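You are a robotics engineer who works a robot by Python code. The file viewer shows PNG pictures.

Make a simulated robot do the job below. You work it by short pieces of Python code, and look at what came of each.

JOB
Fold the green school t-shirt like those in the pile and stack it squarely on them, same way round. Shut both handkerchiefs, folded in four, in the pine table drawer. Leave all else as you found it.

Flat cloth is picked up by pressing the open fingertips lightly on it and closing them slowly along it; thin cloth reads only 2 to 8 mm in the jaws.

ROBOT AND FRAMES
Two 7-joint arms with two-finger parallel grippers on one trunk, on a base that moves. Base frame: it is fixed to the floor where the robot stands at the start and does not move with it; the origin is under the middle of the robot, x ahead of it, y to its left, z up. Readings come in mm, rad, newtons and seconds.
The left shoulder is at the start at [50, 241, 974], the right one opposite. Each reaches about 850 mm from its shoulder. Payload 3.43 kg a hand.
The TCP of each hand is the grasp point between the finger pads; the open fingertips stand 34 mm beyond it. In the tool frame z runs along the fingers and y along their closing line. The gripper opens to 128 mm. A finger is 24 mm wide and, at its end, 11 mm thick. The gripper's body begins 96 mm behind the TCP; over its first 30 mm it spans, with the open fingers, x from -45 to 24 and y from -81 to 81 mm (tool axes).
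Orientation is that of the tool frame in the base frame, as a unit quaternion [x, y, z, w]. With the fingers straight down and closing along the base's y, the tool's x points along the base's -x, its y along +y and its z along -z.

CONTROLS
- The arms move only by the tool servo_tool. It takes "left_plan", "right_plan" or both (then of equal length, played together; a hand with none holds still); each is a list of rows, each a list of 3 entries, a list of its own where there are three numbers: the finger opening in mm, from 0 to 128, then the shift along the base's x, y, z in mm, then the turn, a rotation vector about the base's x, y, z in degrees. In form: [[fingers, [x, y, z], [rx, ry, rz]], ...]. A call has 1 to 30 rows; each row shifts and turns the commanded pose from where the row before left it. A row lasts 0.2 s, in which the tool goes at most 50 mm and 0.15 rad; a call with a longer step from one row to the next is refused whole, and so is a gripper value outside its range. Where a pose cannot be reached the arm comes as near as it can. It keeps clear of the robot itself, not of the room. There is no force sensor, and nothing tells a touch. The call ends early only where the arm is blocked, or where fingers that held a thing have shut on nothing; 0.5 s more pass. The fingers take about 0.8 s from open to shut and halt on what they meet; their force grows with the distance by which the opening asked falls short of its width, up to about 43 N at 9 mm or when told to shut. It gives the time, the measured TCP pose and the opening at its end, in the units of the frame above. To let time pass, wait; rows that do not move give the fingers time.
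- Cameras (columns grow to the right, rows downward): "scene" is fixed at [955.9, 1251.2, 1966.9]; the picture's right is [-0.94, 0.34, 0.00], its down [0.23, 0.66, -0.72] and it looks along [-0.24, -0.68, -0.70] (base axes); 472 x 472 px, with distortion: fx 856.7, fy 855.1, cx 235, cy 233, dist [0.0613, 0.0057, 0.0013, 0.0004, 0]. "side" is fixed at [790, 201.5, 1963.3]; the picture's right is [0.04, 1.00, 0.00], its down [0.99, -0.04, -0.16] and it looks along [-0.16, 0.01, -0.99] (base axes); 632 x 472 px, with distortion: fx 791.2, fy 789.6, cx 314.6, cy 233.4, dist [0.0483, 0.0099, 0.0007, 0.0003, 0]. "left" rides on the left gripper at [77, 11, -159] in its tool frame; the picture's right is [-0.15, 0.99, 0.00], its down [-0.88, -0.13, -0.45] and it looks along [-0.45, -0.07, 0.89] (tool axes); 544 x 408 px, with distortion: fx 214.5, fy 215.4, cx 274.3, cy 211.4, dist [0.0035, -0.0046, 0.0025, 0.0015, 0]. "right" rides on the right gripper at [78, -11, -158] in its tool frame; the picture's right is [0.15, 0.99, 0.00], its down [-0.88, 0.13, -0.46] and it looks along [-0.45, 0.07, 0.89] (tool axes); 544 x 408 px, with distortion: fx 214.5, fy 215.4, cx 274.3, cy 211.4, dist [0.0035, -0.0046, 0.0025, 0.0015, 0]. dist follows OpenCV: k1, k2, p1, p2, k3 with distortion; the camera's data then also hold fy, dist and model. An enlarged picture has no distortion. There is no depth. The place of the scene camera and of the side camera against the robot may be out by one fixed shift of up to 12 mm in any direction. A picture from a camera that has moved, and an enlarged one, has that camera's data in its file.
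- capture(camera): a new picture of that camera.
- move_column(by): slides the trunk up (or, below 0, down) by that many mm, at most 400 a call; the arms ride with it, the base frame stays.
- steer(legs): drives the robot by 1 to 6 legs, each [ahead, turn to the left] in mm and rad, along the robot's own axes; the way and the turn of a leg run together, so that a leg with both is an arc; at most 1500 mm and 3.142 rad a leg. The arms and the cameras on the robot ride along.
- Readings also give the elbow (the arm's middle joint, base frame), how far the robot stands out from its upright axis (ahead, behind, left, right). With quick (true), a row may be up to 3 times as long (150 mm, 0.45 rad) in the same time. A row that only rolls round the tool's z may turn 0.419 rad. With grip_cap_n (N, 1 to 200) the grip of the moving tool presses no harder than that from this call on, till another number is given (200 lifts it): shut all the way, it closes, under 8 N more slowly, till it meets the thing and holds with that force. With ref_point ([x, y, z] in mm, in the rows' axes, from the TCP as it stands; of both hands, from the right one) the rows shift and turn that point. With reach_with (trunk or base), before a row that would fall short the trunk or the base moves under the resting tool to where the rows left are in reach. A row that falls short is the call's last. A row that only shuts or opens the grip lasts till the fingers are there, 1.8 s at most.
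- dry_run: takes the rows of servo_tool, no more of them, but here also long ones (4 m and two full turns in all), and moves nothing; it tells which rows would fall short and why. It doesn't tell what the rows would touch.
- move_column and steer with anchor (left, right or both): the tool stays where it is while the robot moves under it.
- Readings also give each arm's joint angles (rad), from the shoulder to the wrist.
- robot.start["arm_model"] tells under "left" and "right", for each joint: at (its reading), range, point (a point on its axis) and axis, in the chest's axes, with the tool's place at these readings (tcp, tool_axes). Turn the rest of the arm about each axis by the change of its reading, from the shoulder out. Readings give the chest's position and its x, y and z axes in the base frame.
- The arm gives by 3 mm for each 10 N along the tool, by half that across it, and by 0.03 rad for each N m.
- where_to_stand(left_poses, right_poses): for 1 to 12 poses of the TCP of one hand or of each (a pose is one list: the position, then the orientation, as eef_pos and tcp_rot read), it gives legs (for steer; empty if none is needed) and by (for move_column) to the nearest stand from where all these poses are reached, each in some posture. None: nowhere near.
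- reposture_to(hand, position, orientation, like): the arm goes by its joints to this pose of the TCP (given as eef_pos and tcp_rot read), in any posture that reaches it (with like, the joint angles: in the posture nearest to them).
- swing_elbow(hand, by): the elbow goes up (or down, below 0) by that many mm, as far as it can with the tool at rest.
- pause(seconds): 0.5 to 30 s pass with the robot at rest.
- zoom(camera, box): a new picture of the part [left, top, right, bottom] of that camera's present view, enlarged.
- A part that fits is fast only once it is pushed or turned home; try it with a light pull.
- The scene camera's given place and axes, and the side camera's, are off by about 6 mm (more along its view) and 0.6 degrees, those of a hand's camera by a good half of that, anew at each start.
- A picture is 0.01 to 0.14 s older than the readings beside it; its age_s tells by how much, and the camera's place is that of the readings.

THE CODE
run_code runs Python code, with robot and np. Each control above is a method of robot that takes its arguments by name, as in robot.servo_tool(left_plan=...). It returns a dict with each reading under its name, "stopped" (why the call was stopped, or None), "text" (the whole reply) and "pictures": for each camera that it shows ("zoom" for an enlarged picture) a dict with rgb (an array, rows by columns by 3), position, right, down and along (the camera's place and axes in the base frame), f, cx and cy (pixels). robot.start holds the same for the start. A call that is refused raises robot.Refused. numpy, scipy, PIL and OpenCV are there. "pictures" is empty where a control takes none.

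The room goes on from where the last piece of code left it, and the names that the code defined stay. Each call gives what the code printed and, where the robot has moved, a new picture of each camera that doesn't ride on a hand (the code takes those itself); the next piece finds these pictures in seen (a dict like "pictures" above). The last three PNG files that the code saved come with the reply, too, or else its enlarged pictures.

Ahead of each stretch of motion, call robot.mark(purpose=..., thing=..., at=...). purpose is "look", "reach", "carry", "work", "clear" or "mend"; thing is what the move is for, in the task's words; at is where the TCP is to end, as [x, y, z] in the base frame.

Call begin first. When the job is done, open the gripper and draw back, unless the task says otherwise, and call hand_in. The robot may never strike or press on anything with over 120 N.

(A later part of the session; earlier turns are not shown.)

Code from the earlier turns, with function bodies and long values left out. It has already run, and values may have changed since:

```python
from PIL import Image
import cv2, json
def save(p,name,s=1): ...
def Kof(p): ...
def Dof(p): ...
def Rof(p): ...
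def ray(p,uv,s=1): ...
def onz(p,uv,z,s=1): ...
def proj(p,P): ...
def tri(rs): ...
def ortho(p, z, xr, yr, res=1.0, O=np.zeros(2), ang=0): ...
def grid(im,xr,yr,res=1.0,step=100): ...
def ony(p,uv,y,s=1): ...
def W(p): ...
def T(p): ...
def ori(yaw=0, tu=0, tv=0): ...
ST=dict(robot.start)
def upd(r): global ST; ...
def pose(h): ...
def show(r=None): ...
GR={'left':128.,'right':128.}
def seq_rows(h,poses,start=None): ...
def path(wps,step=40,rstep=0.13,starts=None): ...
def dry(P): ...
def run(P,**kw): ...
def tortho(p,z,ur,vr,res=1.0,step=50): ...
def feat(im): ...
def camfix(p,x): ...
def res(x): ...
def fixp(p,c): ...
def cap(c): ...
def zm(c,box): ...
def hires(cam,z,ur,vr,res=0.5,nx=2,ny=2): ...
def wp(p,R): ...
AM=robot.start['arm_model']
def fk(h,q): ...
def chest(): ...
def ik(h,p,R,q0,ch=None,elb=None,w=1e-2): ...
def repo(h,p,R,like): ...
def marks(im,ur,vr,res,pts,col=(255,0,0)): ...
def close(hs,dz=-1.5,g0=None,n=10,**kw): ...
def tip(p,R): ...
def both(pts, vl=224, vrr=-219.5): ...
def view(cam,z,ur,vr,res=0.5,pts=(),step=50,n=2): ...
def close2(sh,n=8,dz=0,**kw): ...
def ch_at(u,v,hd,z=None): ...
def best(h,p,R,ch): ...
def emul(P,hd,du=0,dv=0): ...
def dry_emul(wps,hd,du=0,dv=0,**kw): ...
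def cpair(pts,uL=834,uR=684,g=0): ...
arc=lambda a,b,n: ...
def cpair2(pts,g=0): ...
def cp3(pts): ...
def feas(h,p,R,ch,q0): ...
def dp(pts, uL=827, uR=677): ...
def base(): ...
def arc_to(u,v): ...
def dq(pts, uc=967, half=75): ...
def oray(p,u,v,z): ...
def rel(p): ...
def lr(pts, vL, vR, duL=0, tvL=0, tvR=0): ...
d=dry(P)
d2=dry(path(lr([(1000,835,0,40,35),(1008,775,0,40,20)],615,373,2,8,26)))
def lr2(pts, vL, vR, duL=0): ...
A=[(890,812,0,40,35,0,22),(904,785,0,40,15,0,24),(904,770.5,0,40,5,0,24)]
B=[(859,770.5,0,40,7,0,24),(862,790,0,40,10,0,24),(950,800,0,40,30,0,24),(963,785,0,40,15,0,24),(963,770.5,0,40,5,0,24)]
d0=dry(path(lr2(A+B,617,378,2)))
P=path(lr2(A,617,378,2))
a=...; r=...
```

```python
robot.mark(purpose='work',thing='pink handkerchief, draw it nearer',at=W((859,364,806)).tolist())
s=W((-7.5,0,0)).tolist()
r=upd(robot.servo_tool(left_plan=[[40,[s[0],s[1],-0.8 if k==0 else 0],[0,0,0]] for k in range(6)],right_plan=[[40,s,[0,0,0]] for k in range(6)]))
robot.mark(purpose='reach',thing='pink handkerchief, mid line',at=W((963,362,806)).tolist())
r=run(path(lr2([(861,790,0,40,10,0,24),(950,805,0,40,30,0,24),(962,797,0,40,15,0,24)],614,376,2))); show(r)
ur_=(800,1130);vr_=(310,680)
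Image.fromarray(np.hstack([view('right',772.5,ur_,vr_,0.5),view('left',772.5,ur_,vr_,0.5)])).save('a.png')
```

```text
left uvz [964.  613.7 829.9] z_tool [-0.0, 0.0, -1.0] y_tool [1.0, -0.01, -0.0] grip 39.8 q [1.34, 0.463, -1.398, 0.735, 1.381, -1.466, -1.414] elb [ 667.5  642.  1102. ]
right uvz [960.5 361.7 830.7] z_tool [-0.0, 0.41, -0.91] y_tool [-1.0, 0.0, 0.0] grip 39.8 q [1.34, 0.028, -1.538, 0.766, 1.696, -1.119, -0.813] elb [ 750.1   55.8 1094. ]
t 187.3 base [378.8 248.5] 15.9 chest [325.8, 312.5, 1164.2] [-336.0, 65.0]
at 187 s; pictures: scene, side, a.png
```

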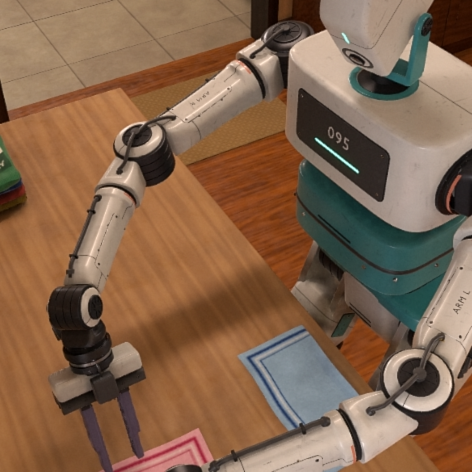

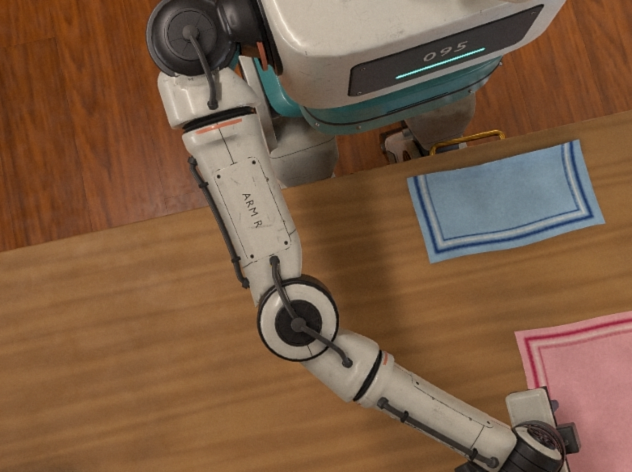

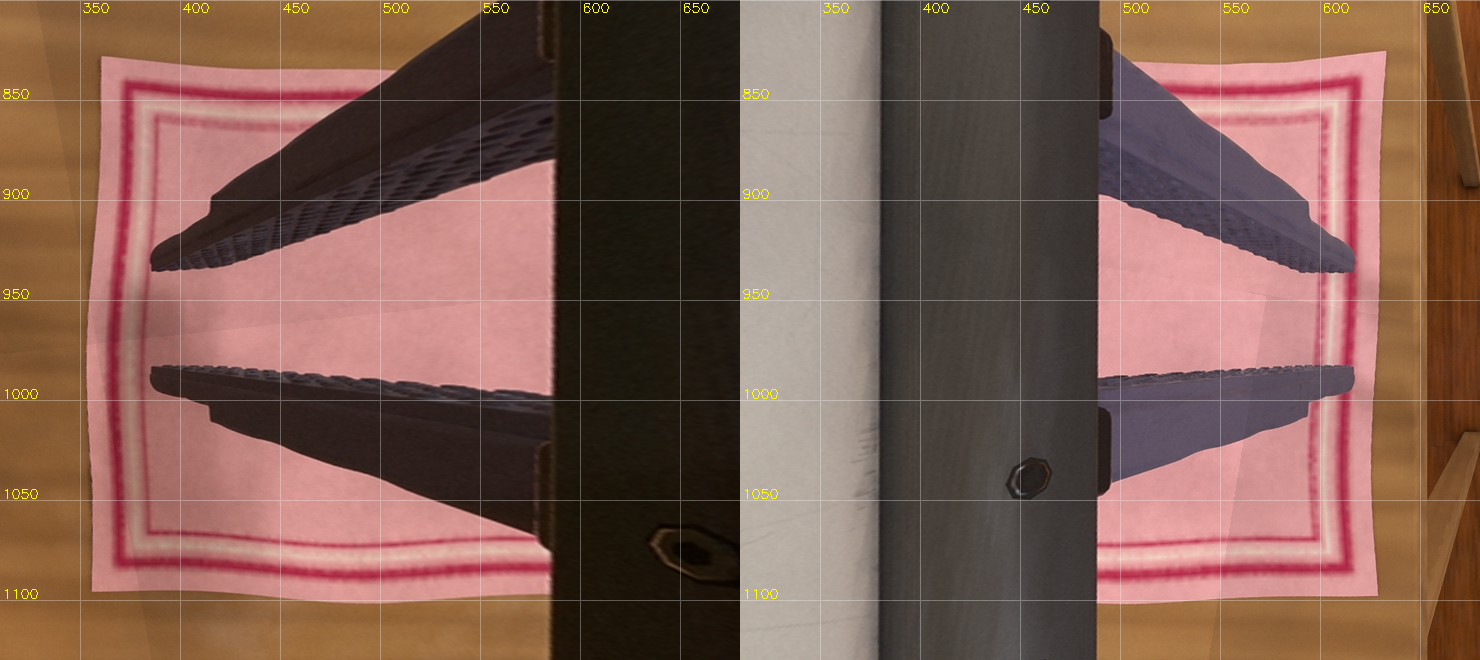

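```python
vL,vR=613,373
r=run(path(lr2([(961.8,783,0,40,15,0,24),(961.8,770.3,0,40,5,0,24)],vL,vR))); show(r)
robot.mark(purpose='work',thing='pink handkerchief, first fold',at=W((583,-20,812)).tolist())
def close3(hs,n=10,dz={},sh={}):
    # slow closing; a hair of motion in each row keeps the rows at their own pace
    pl={}
    for h in hs:
        g=GR[h]; d=W(sh.get(h,(0,0,0)))/n
        pl[h+'_plan']=[[float(g*(1-(k+1)/n)),[d[0],d[1],d[2]+dz.get(h,0)/n],[0,0,0]] for k in range(n)]+[[0,[0,0,0],[0,0,0]]]; GR[h]=0.
    return upd(robot.servo_tool(**pl))
r=close3(['left','right'],dz={'left':-1.0,'right':-0.3}); show(r)
if min(ST['left_grip_width'],ST['right_grip_width'])>0.5:
    P=path(lr2([(961.8,790,0,0,10,0,24),(958,850,3,0,20,0,24),(945,915,10,0,22,0,24)],vL,vR)); d=dry(P)
    if 'every row' in d['text']: r=run(P); show(r)
a=zm('right',(175,100,365,240)); b=zm('left',(175,100,365,240)); save(a,'a.png',1.5); save(b,'b.png',1.5)
```

```text
left uvz [961.9 613.3 805.4] z_tool [0.01, -0.0, -1.0] y_tool [1.0, 0.0, 0.01] grip 39.8 q [1.312, 0.459, -1.445, 0.719, 1.412, -1.4, -1.41] elb [ 666.4  641.2 1094. ]
right uvz [962.  359.2 807.2] z_tool [-0.0, 0.41, -0.91] y_tool [-1.0, -0.01, -0.0] grip 39.8 q [1.297, 0.003, -1.534, 0.7, 1.689, -1.096, -0.874] elb [ 746.4   63.6 1081. ]
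t 188.3 base [378.8 248.5] 15.9 chest [325.5, 312.3, 1164.4] [-336.0, 65.0]
left uvz [961.8 613.5 805.3] z_tool [0.01, -0.0, -1.0] y_tool [1.0, 0.0, 0.01] grip 1.8 q [1.312, 0.461, -1.442, 0.721, 1.41, -1.4, -1.408] elb [ 666.4  641.2 1093. ]
right uvz [962.2 359.5 807.2] z_tool [-0.0, 0.41, -0.91] y_tool [-1.0, -0.01, -0.0] grip 1.8 q [1.299, 0.002, -1.532, 0.698, 1.684, -1.098, -0.871] elb [ 746.4   63.6 1081. ]
t 207.6 base [378.8 248.5] 15.9 chest [325.5, 312.3, 1164.3] [-336.0, 65.0]
10 rows: every row is in reach
left uvz [939.2 613.4 946.1] z_tool [0.17, -0.0, -0.99] y_tool [0.99, -0.0, 0.17] grip 1.8 q [1.478, 0.759, -1.372, 1.29, 1.401, -1.525, -1.157] elb [ 618.  716. 1147.]
right uvz [939.1 359.5 948.3] z_tool [0.17, 0.4, -0.9] y_tool [-0.98, 0.04, -0.17] grip 1.8 q [1.581, 0.216, -1.602, 1.276, 1.595, -1.098, -0.407] elb [ 761.1   -1.1 1168. ]
t 210.1 base [378.8 248.5] 15.9 chest [326.0, 312.6, 1165.4] [-336.0, 65.0]
at 210 s; pictures: scene, side, a.png, b.png
```

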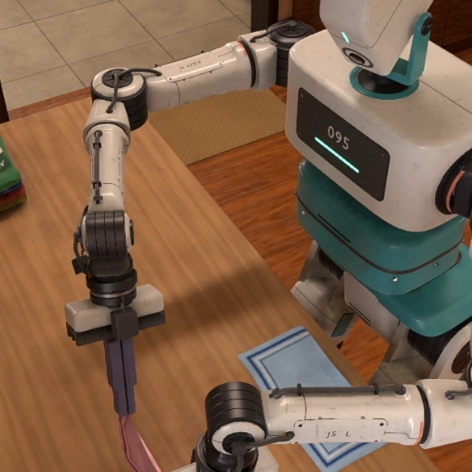

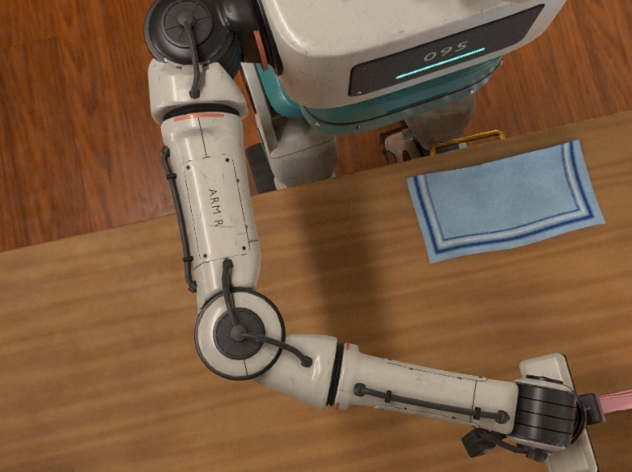

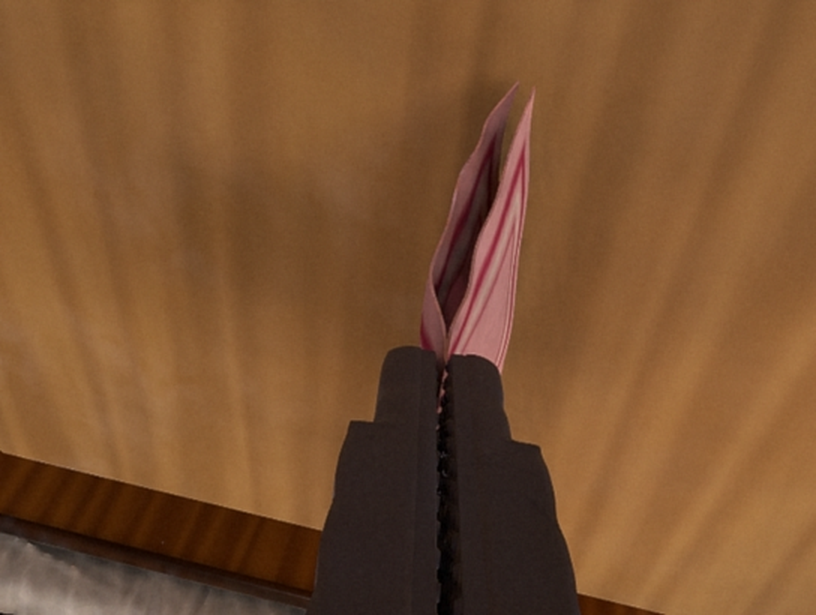

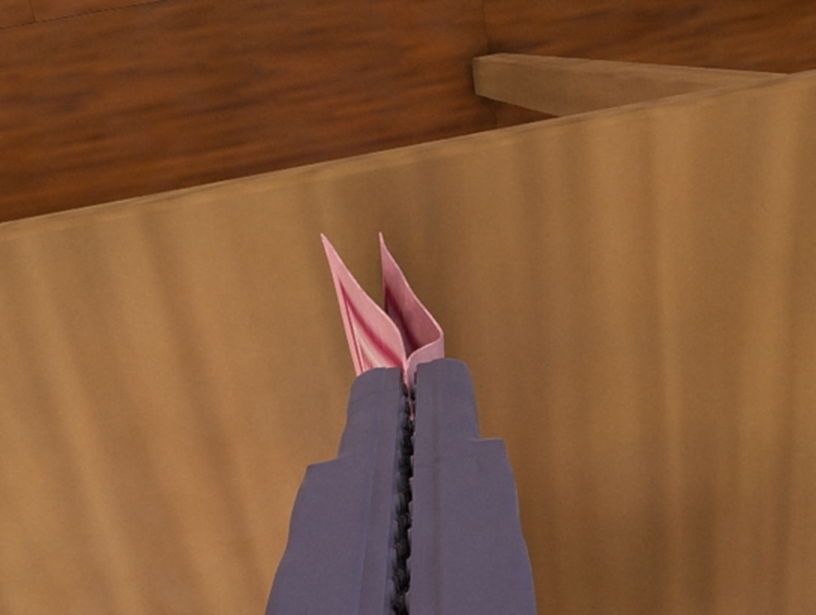

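```python
robot.mark(purpose='carry',thing='pink handkerchief, first fold',at=W((567,-28,812)).tolist())
r=upd(robot.steer(legs=[[-283,0]])); show(r); print(base())
dv=-388
A=[(700,915,16,0,36,0,24,-200),(733,910,20,0,30,0,24,dv),(718,882,18,0,14,0,24,dv),(690,867,18,0,14,0,24,dv),(640,828,21,0,18,0,24,dv),(602,796,26,0,16,0,24,dv),(582,780,28,0,9,0,24,dv)]
B=[(574,782,24,14,4,0,24,dv),(563,781,14,24,5,0,24,dv),(548,780,8,24,8,0,24,dv),(560,850,5,40,30,0,15,dv)]
d=dry(path(lr2(A+B,vL,vR)))
if 'every row' in d['text'] and not r.get('stopped'):
    r=run(path(lr2(A,vL,vR))); show(r)
    save(zm('scene',(100,150,330,380)),'a.png',2)
    Image.fromarray(np.vstack([view('side',774,(520,740),(-70,290),0.4),view('scene',774,(520,740),(-70,290),0.4)])).save('c.png')
```

```text
left uvz [657.1 583.9 946. ] z_tool [0.17, 0.0, -0.98] y_tool [0.98, -0.0, 0.17] grip 1.8 q [1.477, 0.763, -1.37, 1.299, 1.396, -1.522, -1.154] elb [ 335.4  688.1 1147. ]
right uvz [656.6 330.1 947.8] z_tool [0.17, 0.4, -0.9] y_tool [-0.99, 0.04, -0.16] grip 1.8 q [1.58, 0.216, -1.6, 1.274, 1.595, -1.098, -0.408] elb [ 478.2  -31.  1168. ]
t 212.7 base [ 93.4 221.7] 16.0 chest [53.1, 234.0, 1165.4] [-337.0, 64.0]
(np.float64(93.4399475932431), np.float64(221.66485105621047), np.float64(5.68552248414997))
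38 rows: every row is in reach
left uvz [565.8 225.2 810. ] z_tool [0.47, -0.0, -0.88] y_tool [0.88, -0.0, 0.47] grip 1.8 q [1.255, 0.14, -1.702, 1.674, 0.747, -1.408, -0.021] elb [ 409.2  518.2 1066. ]
right uvz [566.2 -28.4 811.4] z_tool [0.45, 0.4, -0.8] y_tool [-0.89, 0.09, -0.46] grip 1.8 q [1.133, 1.396, -1.672, 2.047, 1.094, -0.501, -0.644] elb [ 263.2 -308.  1131. ]
t 219.1 base [ 93.1 221.6] 16.0 chest [52.8, 233.9, 1164.5] [-337.0, 64.0]
at 219 s; pictures: scene, side, a.png, c.png
```

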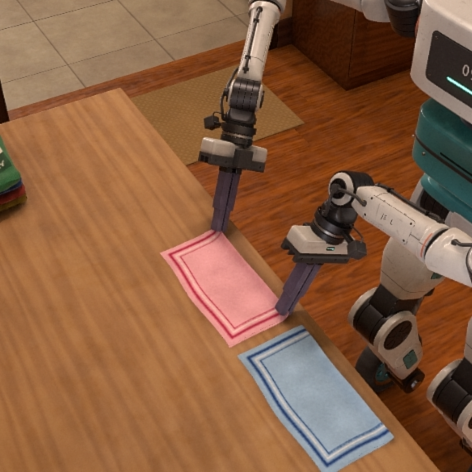

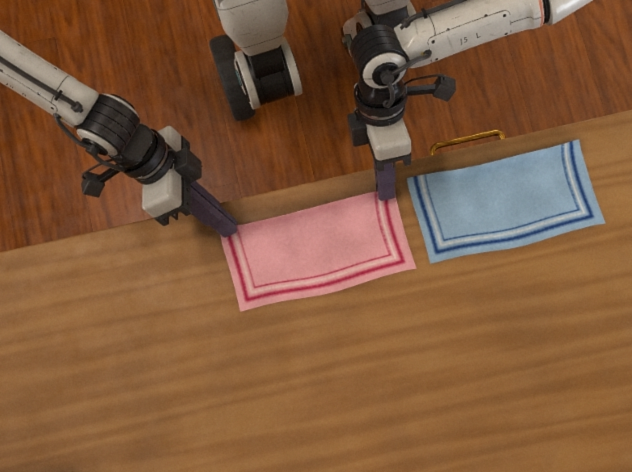

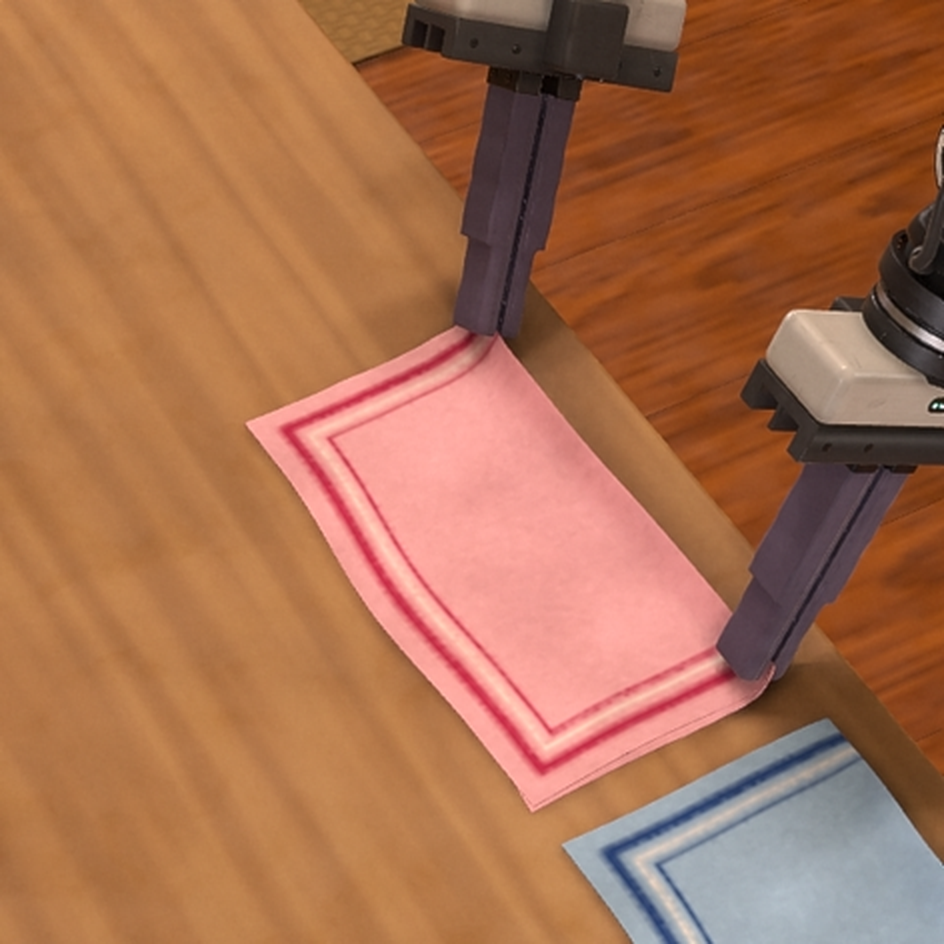

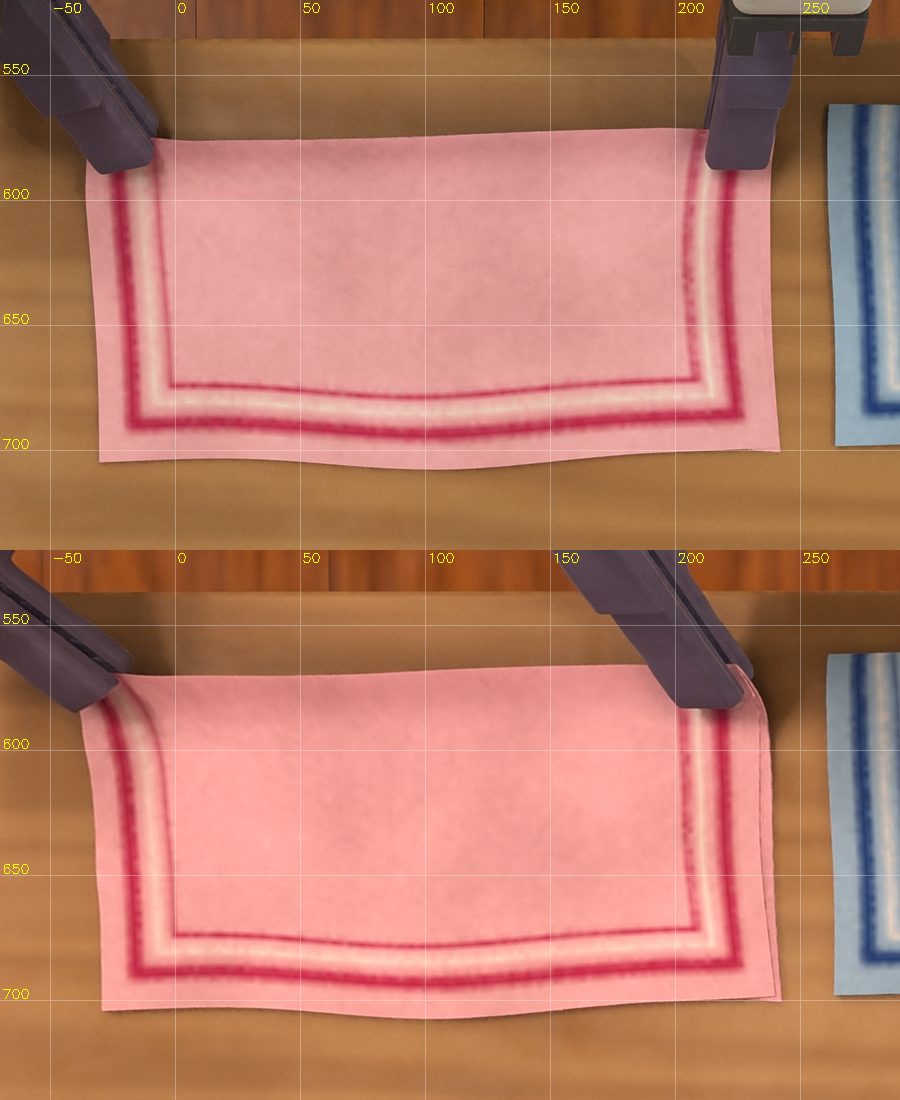

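```python
import inspect
print(B, vL, vR)
print(pose('left'),pose('right'),base())
```

```text
[(574, 782, 24, 14, 4, 0, 24, -388), (563, 781, 14, 24, 5, 0, 24, -388), (548, 780, 8, 24, 8, 0, 24, -388), (560, 850, 5, 40, 30, 0, 15, -388)] 613 373
(array([565.8, 225.2, 810. ]), Rotation.from_matrix(array([[-0.2,  0.9,  0.5],
                            [ 1. ,  0.2,  0.1],
                            [ 0. ,  0.5, -0.9]]))) (array([566.2, -28.4, 811.4]), Rotation.from_matrix(array([[ 0.3, -0.9,  0.4],
                            [-0.9, -0.1,  0.5],
                            [-0.4, -0.5, -0.8]]))) (np.float64(93.12690186035141), np.float64(221.62010321695203), np.float64(5.68552248414997))
at 219 s; pictures: none, as the robot has not moved
```

```python
robot.mark(purpose='clear',thing='pink handkerchief',at=W((557,225,884)).tolist())
r=run(path(lr2(B,vL,vR))); show(r)
im=view('side',772,(480,800),(-120,640),res=0.7)
print(type(im))
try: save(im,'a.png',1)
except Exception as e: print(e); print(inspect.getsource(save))
```

```text
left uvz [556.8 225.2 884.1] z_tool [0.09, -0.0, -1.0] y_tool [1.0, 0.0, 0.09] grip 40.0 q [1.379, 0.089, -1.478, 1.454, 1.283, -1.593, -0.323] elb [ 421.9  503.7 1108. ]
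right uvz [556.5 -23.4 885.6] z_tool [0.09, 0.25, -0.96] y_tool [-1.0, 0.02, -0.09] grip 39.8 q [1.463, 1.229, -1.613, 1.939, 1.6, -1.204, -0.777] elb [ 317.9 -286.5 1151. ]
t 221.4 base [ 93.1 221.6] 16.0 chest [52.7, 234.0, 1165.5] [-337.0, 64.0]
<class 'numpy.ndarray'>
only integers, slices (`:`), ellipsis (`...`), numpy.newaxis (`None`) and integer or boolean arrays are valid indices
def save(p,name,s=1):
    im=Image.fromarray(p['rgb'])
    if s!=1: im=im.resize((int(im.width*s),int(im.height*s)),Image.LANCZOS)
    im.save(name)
at 221 s; pictures: scene, side, 527_zoom.png, 528_zoom.png, 529_zoom.png
```

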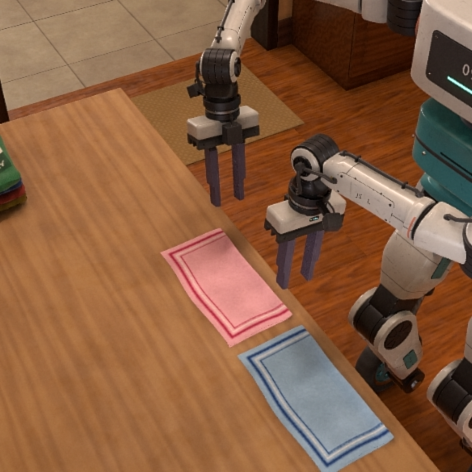

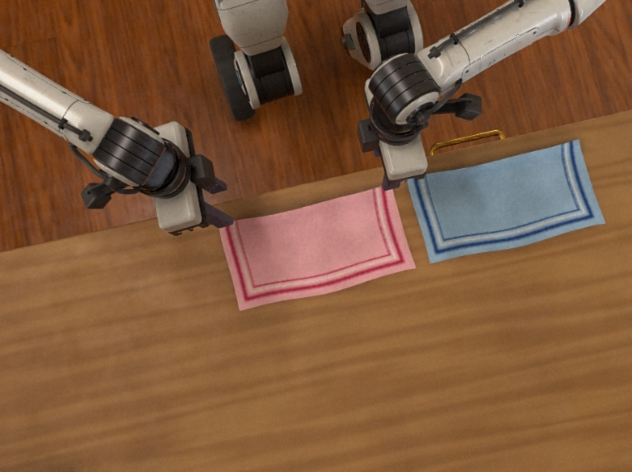

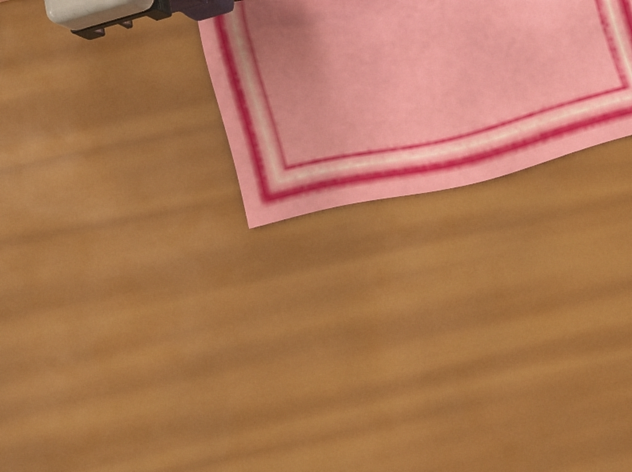

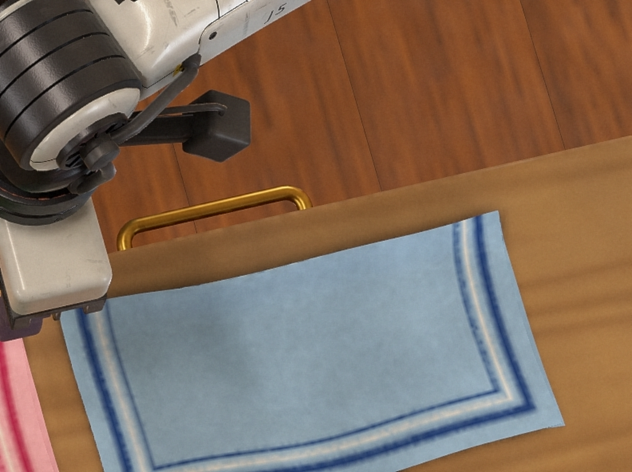

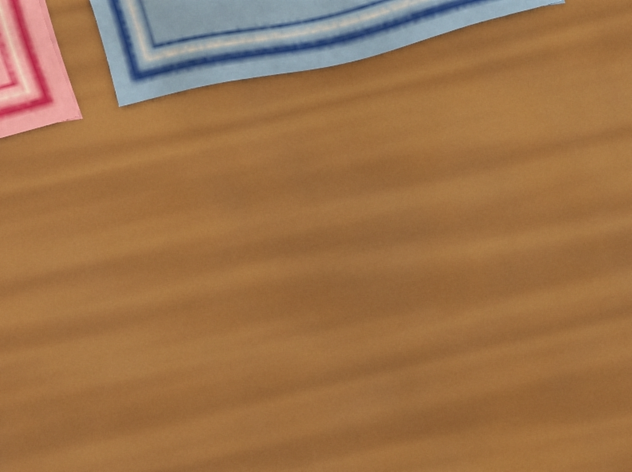

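```python
Image.fromarray(im).save('a.png')
pl=cap('left'); save(pl,'b.png',2)
pr=cap('right'); save(pr,'c.png',2)
print(r['text'])
```

```text
t: 221.4
left_eef_pos: [507.6, 321.1, 884.1]
left_tcp_rot: [0.64, 0.767, 0.035, 0.03]
left_grip_width: 40.0
left_joint angles: [1.379, 0.089, -1.478, 1.454, 1.283, -1.593, -0.323]
left_elbow: [325.0, 571.0, 1108.0]
right_eef_pos: [551.7, 76.5, 885.6]
right_tcp_rot: [0.759, -0.637, -0.069, -0.115]
right_grip_width: 39.8
right_joint angles: [1.463, 1.229, -1.613, 1.939, 1.6, -1.204, -0.777]
right_elbow: [364.0, -225.0, 1151.0]
left joints allow a turn about the tool's z of: [2.618, -3.491]
right joints allow a turn about the tool's z of: [3.665, -2.094]
trunk travel left (down, up): [-337.0, 64.0]
robot x, y, heading: [52.0, 234.7, 0.279]
stands out: [520.0, 280.0, 300.0, 590.0]
chest position: [52.7, 234.0, 1165.5]
chest axes: [[0.9612, 0.276, 0.0], [-0.276, 0.9612, -0.0001], [0.0, 0.0001, 1.0]]
at 221 s; pictures: a.png, b.png, c.png
```

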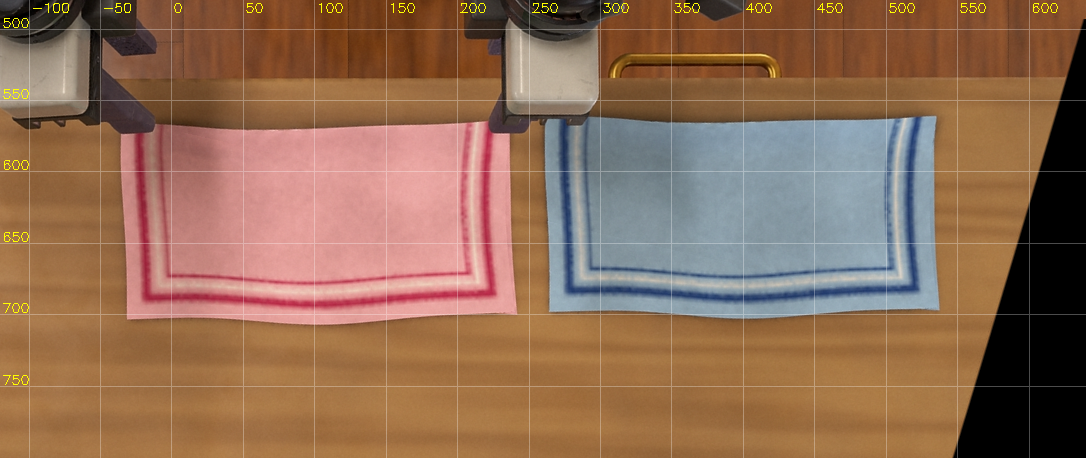

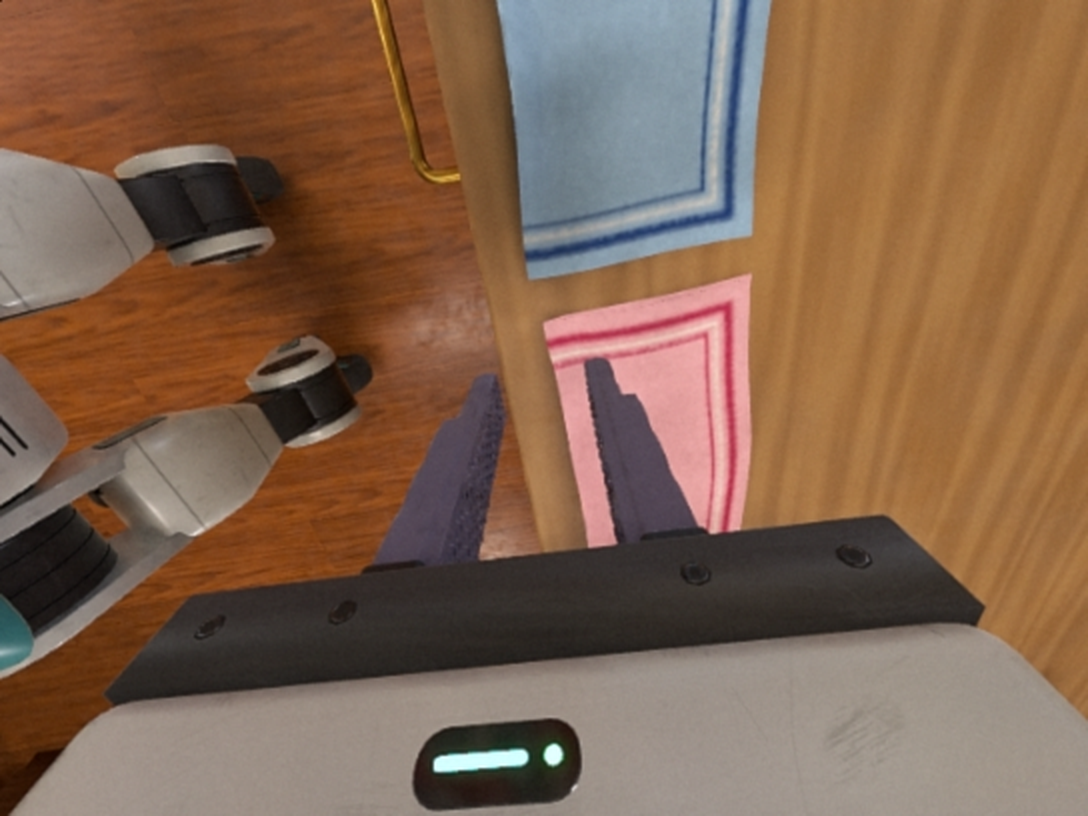

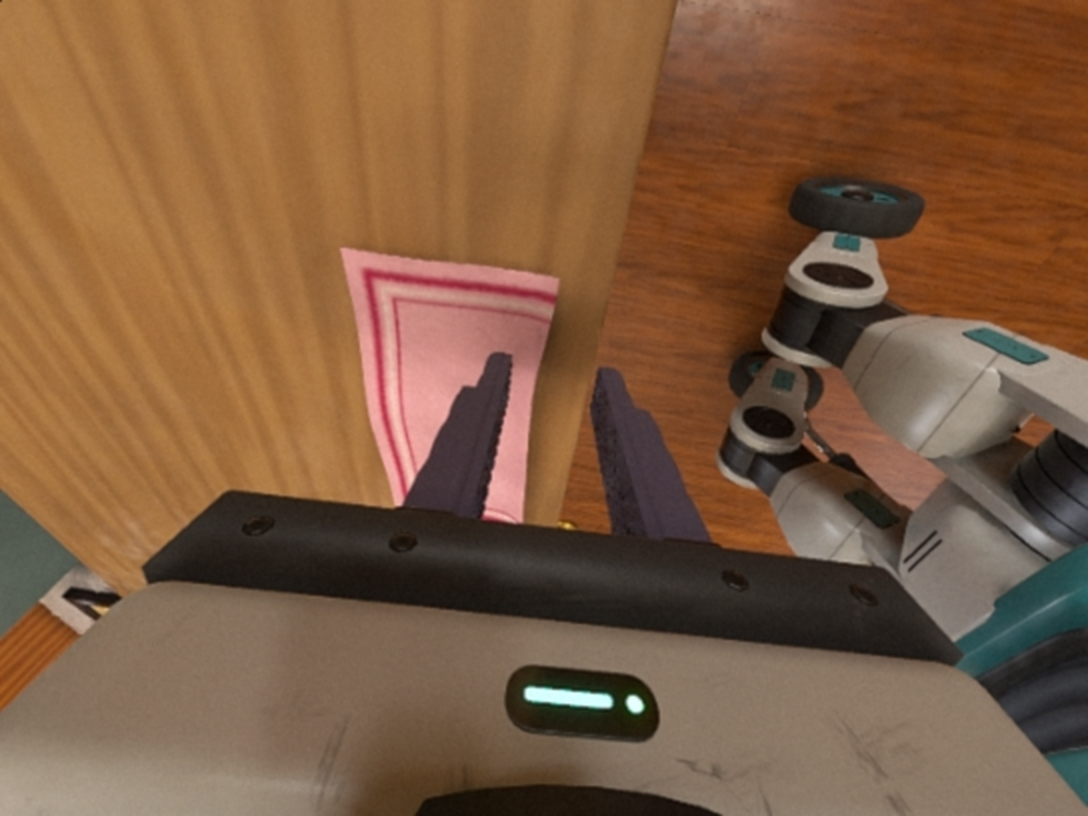

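```python
c,A=chest()
for h in ('left','right'):
    t,M,pp=fk(h,np.array(ST[h+'_joint angles']))
    print(h,[T(c+A@p).round(0).tolist() for p in pp],T(c+A@t), AM[h]['range'])
# handle from left cam + side cam
ps=zm('side',(420,110,520,185)); save(ps,'a.png',1)
pl2=zm('left',(160,0,280,110)); save(pl2,'b.png',1.5)
for nm,p in (('side',ps),('left',pl2)):
    print(nm,proj(p,[W((502.5,331+12,689)),W((502.5,445-12,689)),W((520,331,689)),W((520,445,689))]).round(1))
```

```text
left [[126.0, 402.0, 1165.0], [119.0, 466.0, 1165.0], [209.0, 483.0, 1148.0], [422.0, 504.0, 1108.0], [471.0, 419.0, 1109.0], [535.0, 225.0, 1119.0], [540.0, 225.0, 1065.0]] [557.3 225.4 884.5] [[-1.15192, 2.96706], [-0.40143, 2.56563], [-2.56563, 2.56563], [0.03491, 2.51327], [-2.86234, 2.86234], [-2.00713, 2.00713], [-3.00197, 3.00197]]
right [[161.0, 50.0, 1166.0], [167.0, -14.0, 1166.0], [207.0, -98.0, 1162.0], [317.0, -286.0, 1151.0], [397.0, -230.0, 1138.0], [536.0, -83.0, 1114.0], [541.0, -69.0, 1061.0]] [556.8 -23.7 886.2] [[-1.15192, 2.96706], [-0.40143, 2.56563], [-2.56563, 2.56563], [0.03491, 2.51327], [-2.86234, 2.86234], [-2.00713, 2.00713], [-3.00197, 3.00197]]
side [[127.8 222.9]
 [457.6 149.1]
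 [100.2 295.5]
 [518.8 201.6]]
left [[236.2 298.9]
 [156.5 -20.3]
 [290.1 327.2]
 [198.2 -79.5]]
at 221 s; pictures: a.png, b.png
```

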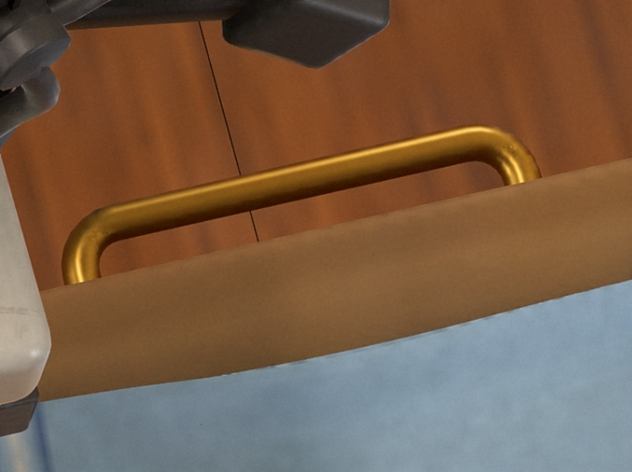

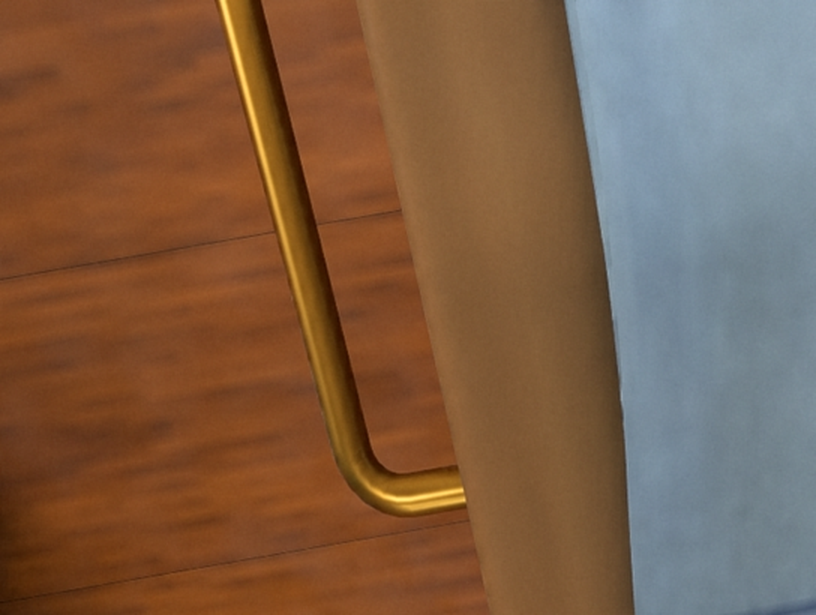

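```python
def ch2(hd,z=1165,du=0,dv=0):
    bu,bv,_=base(); return ch_at(bu+du,bv+dv,hd,z)
qL0=np.array(ST['left_joint angles']); qR0=np.array(ST['right_joint angles'])
def chk(h,pt,yaw,tu,tv,hd,z=1165):
    R=ori(yaw,tu,tv); p=tip(pt,R); best=None
    q0=(qL0 if h=='left' else qR0).copy()
    for d7 in (0,1.5,-1.5):
        q=q0.copy(); q[6]+=d7
        e,qq=feas(h,p,R,ch2(hd,z),q)
        if best is None or e<best[0]: best=(e,qq)
        if e<0.5: break
    return best
tests=[('blue Lfar',('left',(688,399,770),-180,10,0)),('blue Rnear',('right',(574,399,770),0,25,0)),
('blue Rfar',('right',(688,399,770),180,15,0)),('blue Lnear',('left',(574,399,770),0,25,0)),
('pink Lfar',('left',(692,104,770),-180,15,0)),('pink Rnear',('right',(578,104,770),0,25,0)),
('pink Rfar',('right',(692,104,770),180,10,0)),('pink Lnear',('left',(578,104,770),0,25,0)),
('layA R td',('right',(500,413,740),90,10,12)),('layA R end',('right',(383,413,645),90,5,12)),('layA L end',('left',(383,527,645),-90,5,-5)),
('layB R end',('right',(383,248,645),90,5,10)),('layB L end',('left',(383,362,645),-90,5,-10))]
for nm,t in tests:
    print(nm.ljust(12),[ (hd,round(chk(*t,hd)[0],0)) for hd in (-5,0,5.7,10,15,20,25,30)])
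```

```text
blue Lfar    [(-5, np.float64(0.0)), (0, np.float64(0.0)), (5.7, np.float64(0.0)), (10, np.float64(0.0)), (15, np.float64(0.0)), (20, np.float64(1.0)), (25, np.float64(21.0)), (30, np.float64(42.0))]
blue Rnear   [(-5, np.float64(46.0)), (0, np.float64(26.0)), (5.7, np.float64(4.0)), (10, np.float64(0.0)), (15, np.float64(0.0)), (20, np.float64(0.0)), (25, np.float64(0.0)), (30, np.float64(0.0))]
blue Rfar    [(-5, np.float64(82.0)), (0, np.float64(60.0)), (5.7, np.float64(35.0)), (10, np.float64(17.0)), (15, np.float64(0.0)), (20, np.float64(0.0)), (25, np.float64(0.0)), (30, np.float64(0.0))]
blue Lnear   [(-5, np.float64(0.0)), (0, np.float64(0.0)), (5.7, np.float64(0.0)), (10, np.float64(0.0)), (15, np.float64(0.0)), (20, np.float64(0.0)), (25, np.float64(0.0)), (30, np.float64(0.0))]
pink Lfar    [(-5, np.float64(6.0)), (0, np.float64(27.0)), (5.7, np.float64(52.0)), (10, np.float64(71.0)), (15, np.float64(94.0)), (20, np.float64(116.0)), (25, np.float64(139.0)), (30, np.float64(162.0))]
pink Rnear   [(-5, np.float64(0.0)), (0, np.float64(0.0)), (5.7, np.float64(0.0)), (10, np.float64(0.0)), (15, np.float64(0.0)), (20, np.float64(0.0)), (25, np.float64(0.0)), (30, np.float64(0.0))]
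pink Rfar    [(-5, np.float64(0.0)), (0, np.float64(0.0)), (5.7, np.float64(0.0)), (10, np.float64(0.0)), (15, np.float64(0.0)), (20, np.float64(0.0)), (25, np.float64(0.0)), (30, np.float64(0.0))]
pink Lnear   [(-5, np.float64(0.0)), (0, np.float64(0.0)), (5.7, np.float64(10.0)), (10, np.float64(27.0)), (15, np.float64(45.0)), (20, np.float64(64.0)), (25, np.float64(82.0)), (30, np.float64(99.0))]
layA R td    [(-5, np.float64(19.0)), (0, np.float64(0.0)), (5.7, np.float64(0.0)), (10, np.float64(0.0)), (15, np.float64(0.0)), (20, np.float64(0.0)), (25, np.float64(0.0)), (30, np.float64(0.0))]
layA R end   [(-5, np.float64(12.0)), (0, np.float64(0.0)), (5.7, np.float64(0.0)), (10, np.float64(0.0)), (15, np.float64(0.0)), (20, np.float64(0.0)), (25, np.float64(0.0)), (30, np.float64(0.0))]
layA L end   [(-5, np.float64(0.0)), (0, np.float64(0.0)), (5.7, np.float64(0.0)), (10, np.float64(0.0)), (15, np.float64(0.0)), (20, np.float64(0.0)), (25, np.float64(0.0)), (30, np.float64(0.0))]
layB R end   [(-5, np.float64(0.0)), (0, np.float64(0.0)), (5.7, np.float64(0.0)), (10, np.float64(0.0)), (15, np.float64(0.0)), (20, np.float64(0.0)), (25, np.float64(0.0)), (30, np.float64(0.0))]
layB L end   [(-5, np.float64(0.0)), (0, np.float64(0.0)), (5.7, np.float64(0.0)), (10, np.float64(0.0)), (15, np.float64(0.0)), (20, np.float64(0.0)), (25, np.float64(0.0)), (30, np.float64(0.0))]
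at 221 s; pictures: none, as the robot has not moved
```

```python
def hb(u,l,tv,v=395,back=0,g=None,s=30,z=689):
    # TCP such that the bar lies 14 mm beyond it along the fingers
    R=ori(-90,l,tv); d=T(R.apply([0,0,1])); return (np.array([u,v,z])-d*(14+back),R,g,s)
for tv,l1 in ((-25,0),(-25,-8),(-15,0),(-30,0)):
    wp=[hb(502.5,24,tv,back=135,g=26,s=45),hb(502.5,24,tv,back=0,g=26),hb(440,20,tv,g=0),hb(252.5,l1,tv,g=0),hb(252.5,l1,tv,g=26,back=90)]
    print(tv,l1); d=dry(path({'left':wp}))
for nm,t in [('blue Rnear',('right',(574,399,770),0)),('pink Lnear',('left',(578,104,770),0))]:
    for l in (25,30,35,40):
        print(nm,l,[(z,round(float(chk(*t,l,0,5.7,z)[0]))) for z in (1080,1120,1165,1225)])
```

```text
-25 0
24 rows: every row is in reach
-25 -8
24 rows: every row is in reach
-15 0
24 rows: left hand would fall short: row 23, 24 (row 23: joint 4 at its end (1 is at the shoulder); short by 6.0 mm and 0.0 rad; the last pose is in reach with the trunk moved by 50.0 mm; with reach_with the robot looks for a place from which the rows are in reach)
-30 0
25 rows: every row is in reach
blue Rnear 25 [(1080, 1), (1120, 2), (1165, 4), (1225, 9)]
blue Rnear 30 [(1080, 1), (1120, 2), (1165, 4), (1225, 8)]
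blue Rnear 35 [(1080, 2), (1120, 3), (1165, 4), (1225, 8)]
blue Rnear 40 [(1080, 4), (1120, 4), (1165, 5), (1225, 9)]
pink Lnear 25 [(1080, 9), (1120, 9), (1165, 10), (1225, 14)]
pink Lnear 30 [(1080, 7), (1120, 7), (1165, 8), (1225, 11)]
pink Lnear 35 [(1080, 6), (1120, 6), (1165, 6), (1225, 9)]
pink Lnear 40 [(1080, 6), (1120, 5), (1165, 5), (1225, 8)]
at 221 s; pictures: scene, side
```

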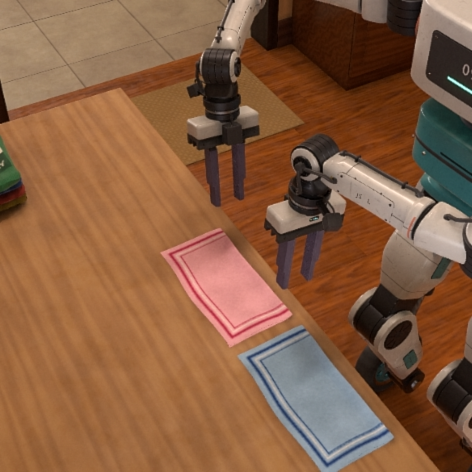

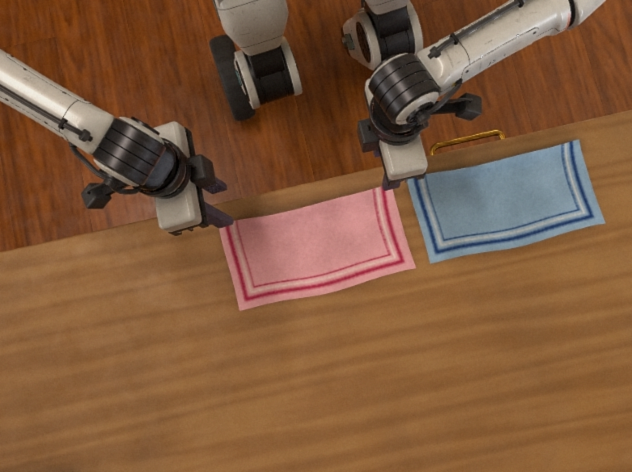

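```python
def pr2(c,phi,half,lL,lR,g,s):
    # tips about centre c=(u,v,z); phi = direction from right to left tip (deg from +u); lL,lR=(tu,tv); z is the tips' lowest edge
    e=np.array([np.cos(np.radians(phi)),np.sin(np.radians(phi)),0])*half; c=np.array(c,float); o={}
    for h,sg,yaw,l in (('left',1,phi-180,lL),('right',-1,phi,lR)):
        R=ori(yaw,*l); xz=abs(R.apply([1,0,0])[2])
        o[h]=(tip(c+sg*e+[0,0,10*xz],R),R,g,s)
    return o
def seq2(L): return {h:[w[h] for w in L] for h in ('left','right')}
for lf,ln in ((10,28),(10,22),(5,15)):
    print('blue',lf,ln)
    L=[pr2((600,300,860),45,85,(10,0),(20,10),40,45),pr2((631,399,810),0,57,(lf,0),(ln,0),40,45),pr2((631,399,770.3),0,57,(lf,0),(ln,0),40,20),pr2((631,399,900),0,57,(lf,0),(ln,0),0,45)]
    d=dry(path(seq2(L)))
    print('pink',lf,ln)
    L=[pr2((600,104,860),135,85,(20,-10),(10,0),40,45),pr2((635,104,810),180,57,(ln,0),(lf,0),40,45),pr2((635,104,770.3),180,57,(ln,0),(lf,0),40,20),pr2((635,104,900),180,57,(ln,0),(lf,0),0,45)]
    d=dry(path(seq2(L)))
```

```text
blue 10 28
19 rows: every row is in reach
pink 10 28
19 rows: every row is in reach
blue 10 22
19 rows: every row is in reach
pink 10 22
19 rows: every row is in reach
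blue 5 15
19 rows: every row is in reach
pink 5 15
19 rows: left hand would fall short: row 16 (row 16: the arm would meet the robot's body; short by 4.0 mm and 0.0 rad; another posture of the arm reaches the last pose; with reach_with the robot looks for a place from which the rows are in reach)
at 221 s; pictures: scene, side
```

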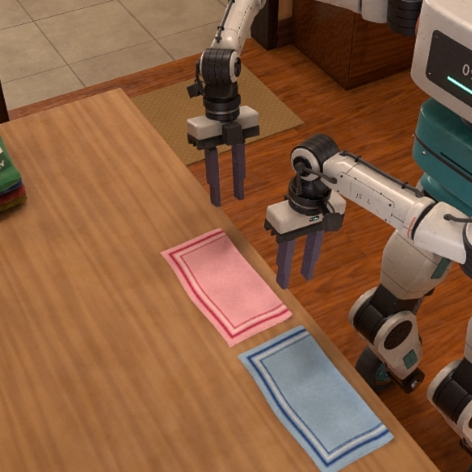

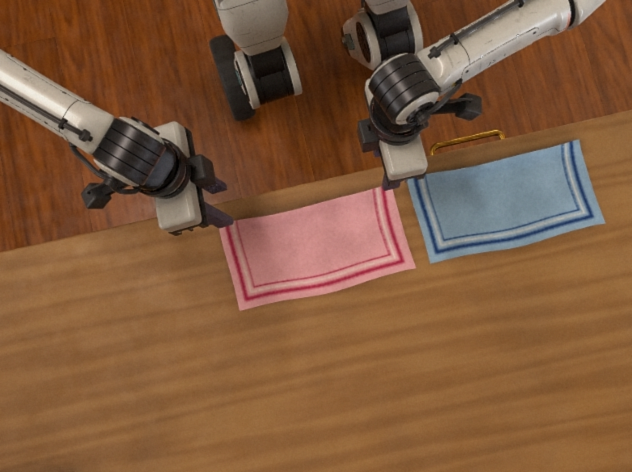

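```python
tv=-25
robot.mark(purpose='reach',thing='drawer handle',at=W(hb(502.5,24,tv)[0]).tolist())
P=path({'left':[hb(502.5,24,tv,back=135,g=24,s=45),hb(502.5,24,tv,back=45,g=24,s=30)]})
d=dry(P)
if 'every row' in d['text']:
    r=run(P); show(r)
    pl=cap('left')
    img=pl['rgb'].copy()
    img=cv2.resize(img,None,fx=2,fy=2,interpolation=cv2.INTER_CUBIC)
    for q in [(502.5,v,689) for v in (343,370,395,420,433)]+[(539,v,z) for v in (331,445) for z in (689,)]+[(539,v,z) for v in (300,400,500) for z in (629,747)]:
        x,y=(proj(pl,[W(q)])[0]+.5)*2-.5; cv2.circle(img,(int(x),int(y)),3,(0,255,0),-1)
    Image.fromarray(img).save('a.png')
```

```text
9 rows: every row is in reach
left uvz [479.2 418.7 737.3] z_tool [0.39, -0.41, -0.82] y_tool [0.92, 0.1, 0.39] grip 24.0 q [0.833, 1.051, -1.539, 2.019, 0.775, -0.613, -0.471] elb [ 220.2  736.5 1050. ]
right uvz [556.4 -23.3 885.4] z_tool [0.09, 0.25, -0.96] y_tool [-1.0, 0.02, -0.09] grip 39.8 q [1.463, 1.229, -1.614, 1.937, 1.602, -1.203, -0.778] elb [ 318.1 -285.5 1151. ]
t 223.7 base [ 93.1 221.6] 16.0 chest [52.6, 233.9, 1165.3] [-337.0, 64.0]
at 224 s; pictures: scene, side, a.png
```

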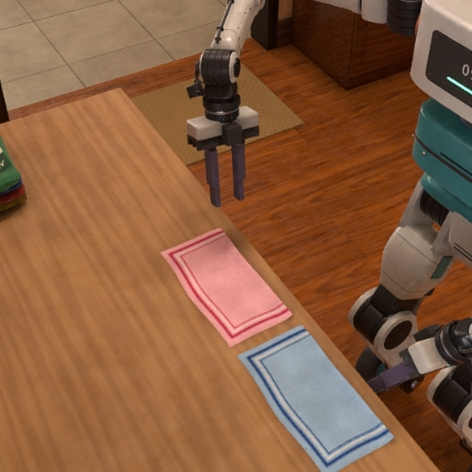

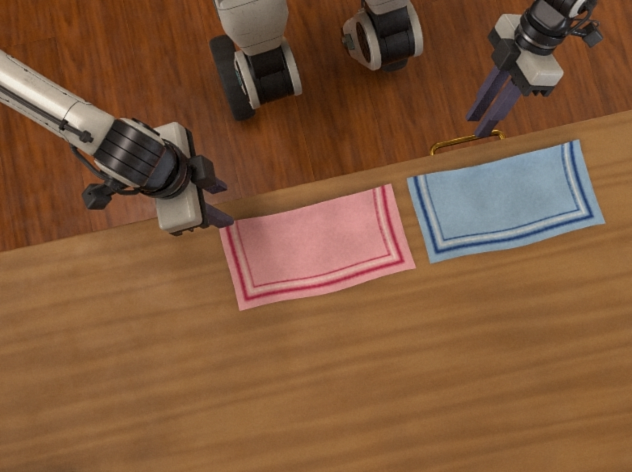

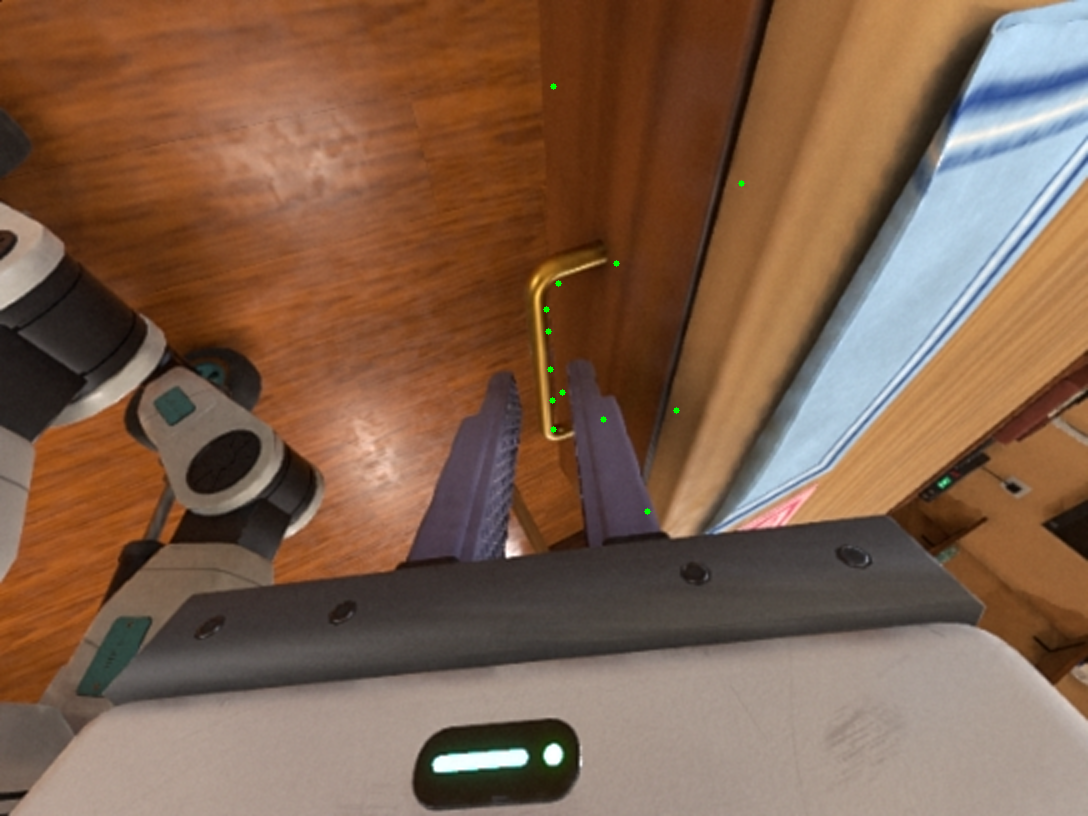

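```python
def barfit(obs):
    A=[];b=[]
    for p,px,s in obs:
        o,d=ray(p,px,s); o=T(o); d=T(d); n=np.array([d[2],-d[0]]); n/=np.linalg.norm(n); A.append(n); b.append(n@[o[0],o[2]])
    x=np.linalg.lstsq(np.array(A),np.array(b),rcond=None)[0]; return x,np.array(A)@x-np.array(b)
obs=[(pl,(538,310),2),(pl,(546,410),2),(pl2,(242,0),1.5),(pl2,(345,430),1.5),(ps,(128,219),1),(ps,(440,149),1)]
print(barfit(obs))
for px in ((603,250),(565,435)):
    o,d=ray(pl,px,2); o=T(o); d=T(d); print([ (o+d*(z-o[2])/d[2]).round(1) for z in (689,683)])
```

```text
(array([500.5, 683.5]), array([-0.2, -0. ,  1.1, -0. , -0.4, -0.5]))
[array([531.3, 453.9, 689. ]), array([535.2, 449.8, 683. ])]
[array([510.2, 332. , 689. ]), array([513.2, 323.1, 683. ])]
at 224 s; pictures: none, as the robot has not moved
```

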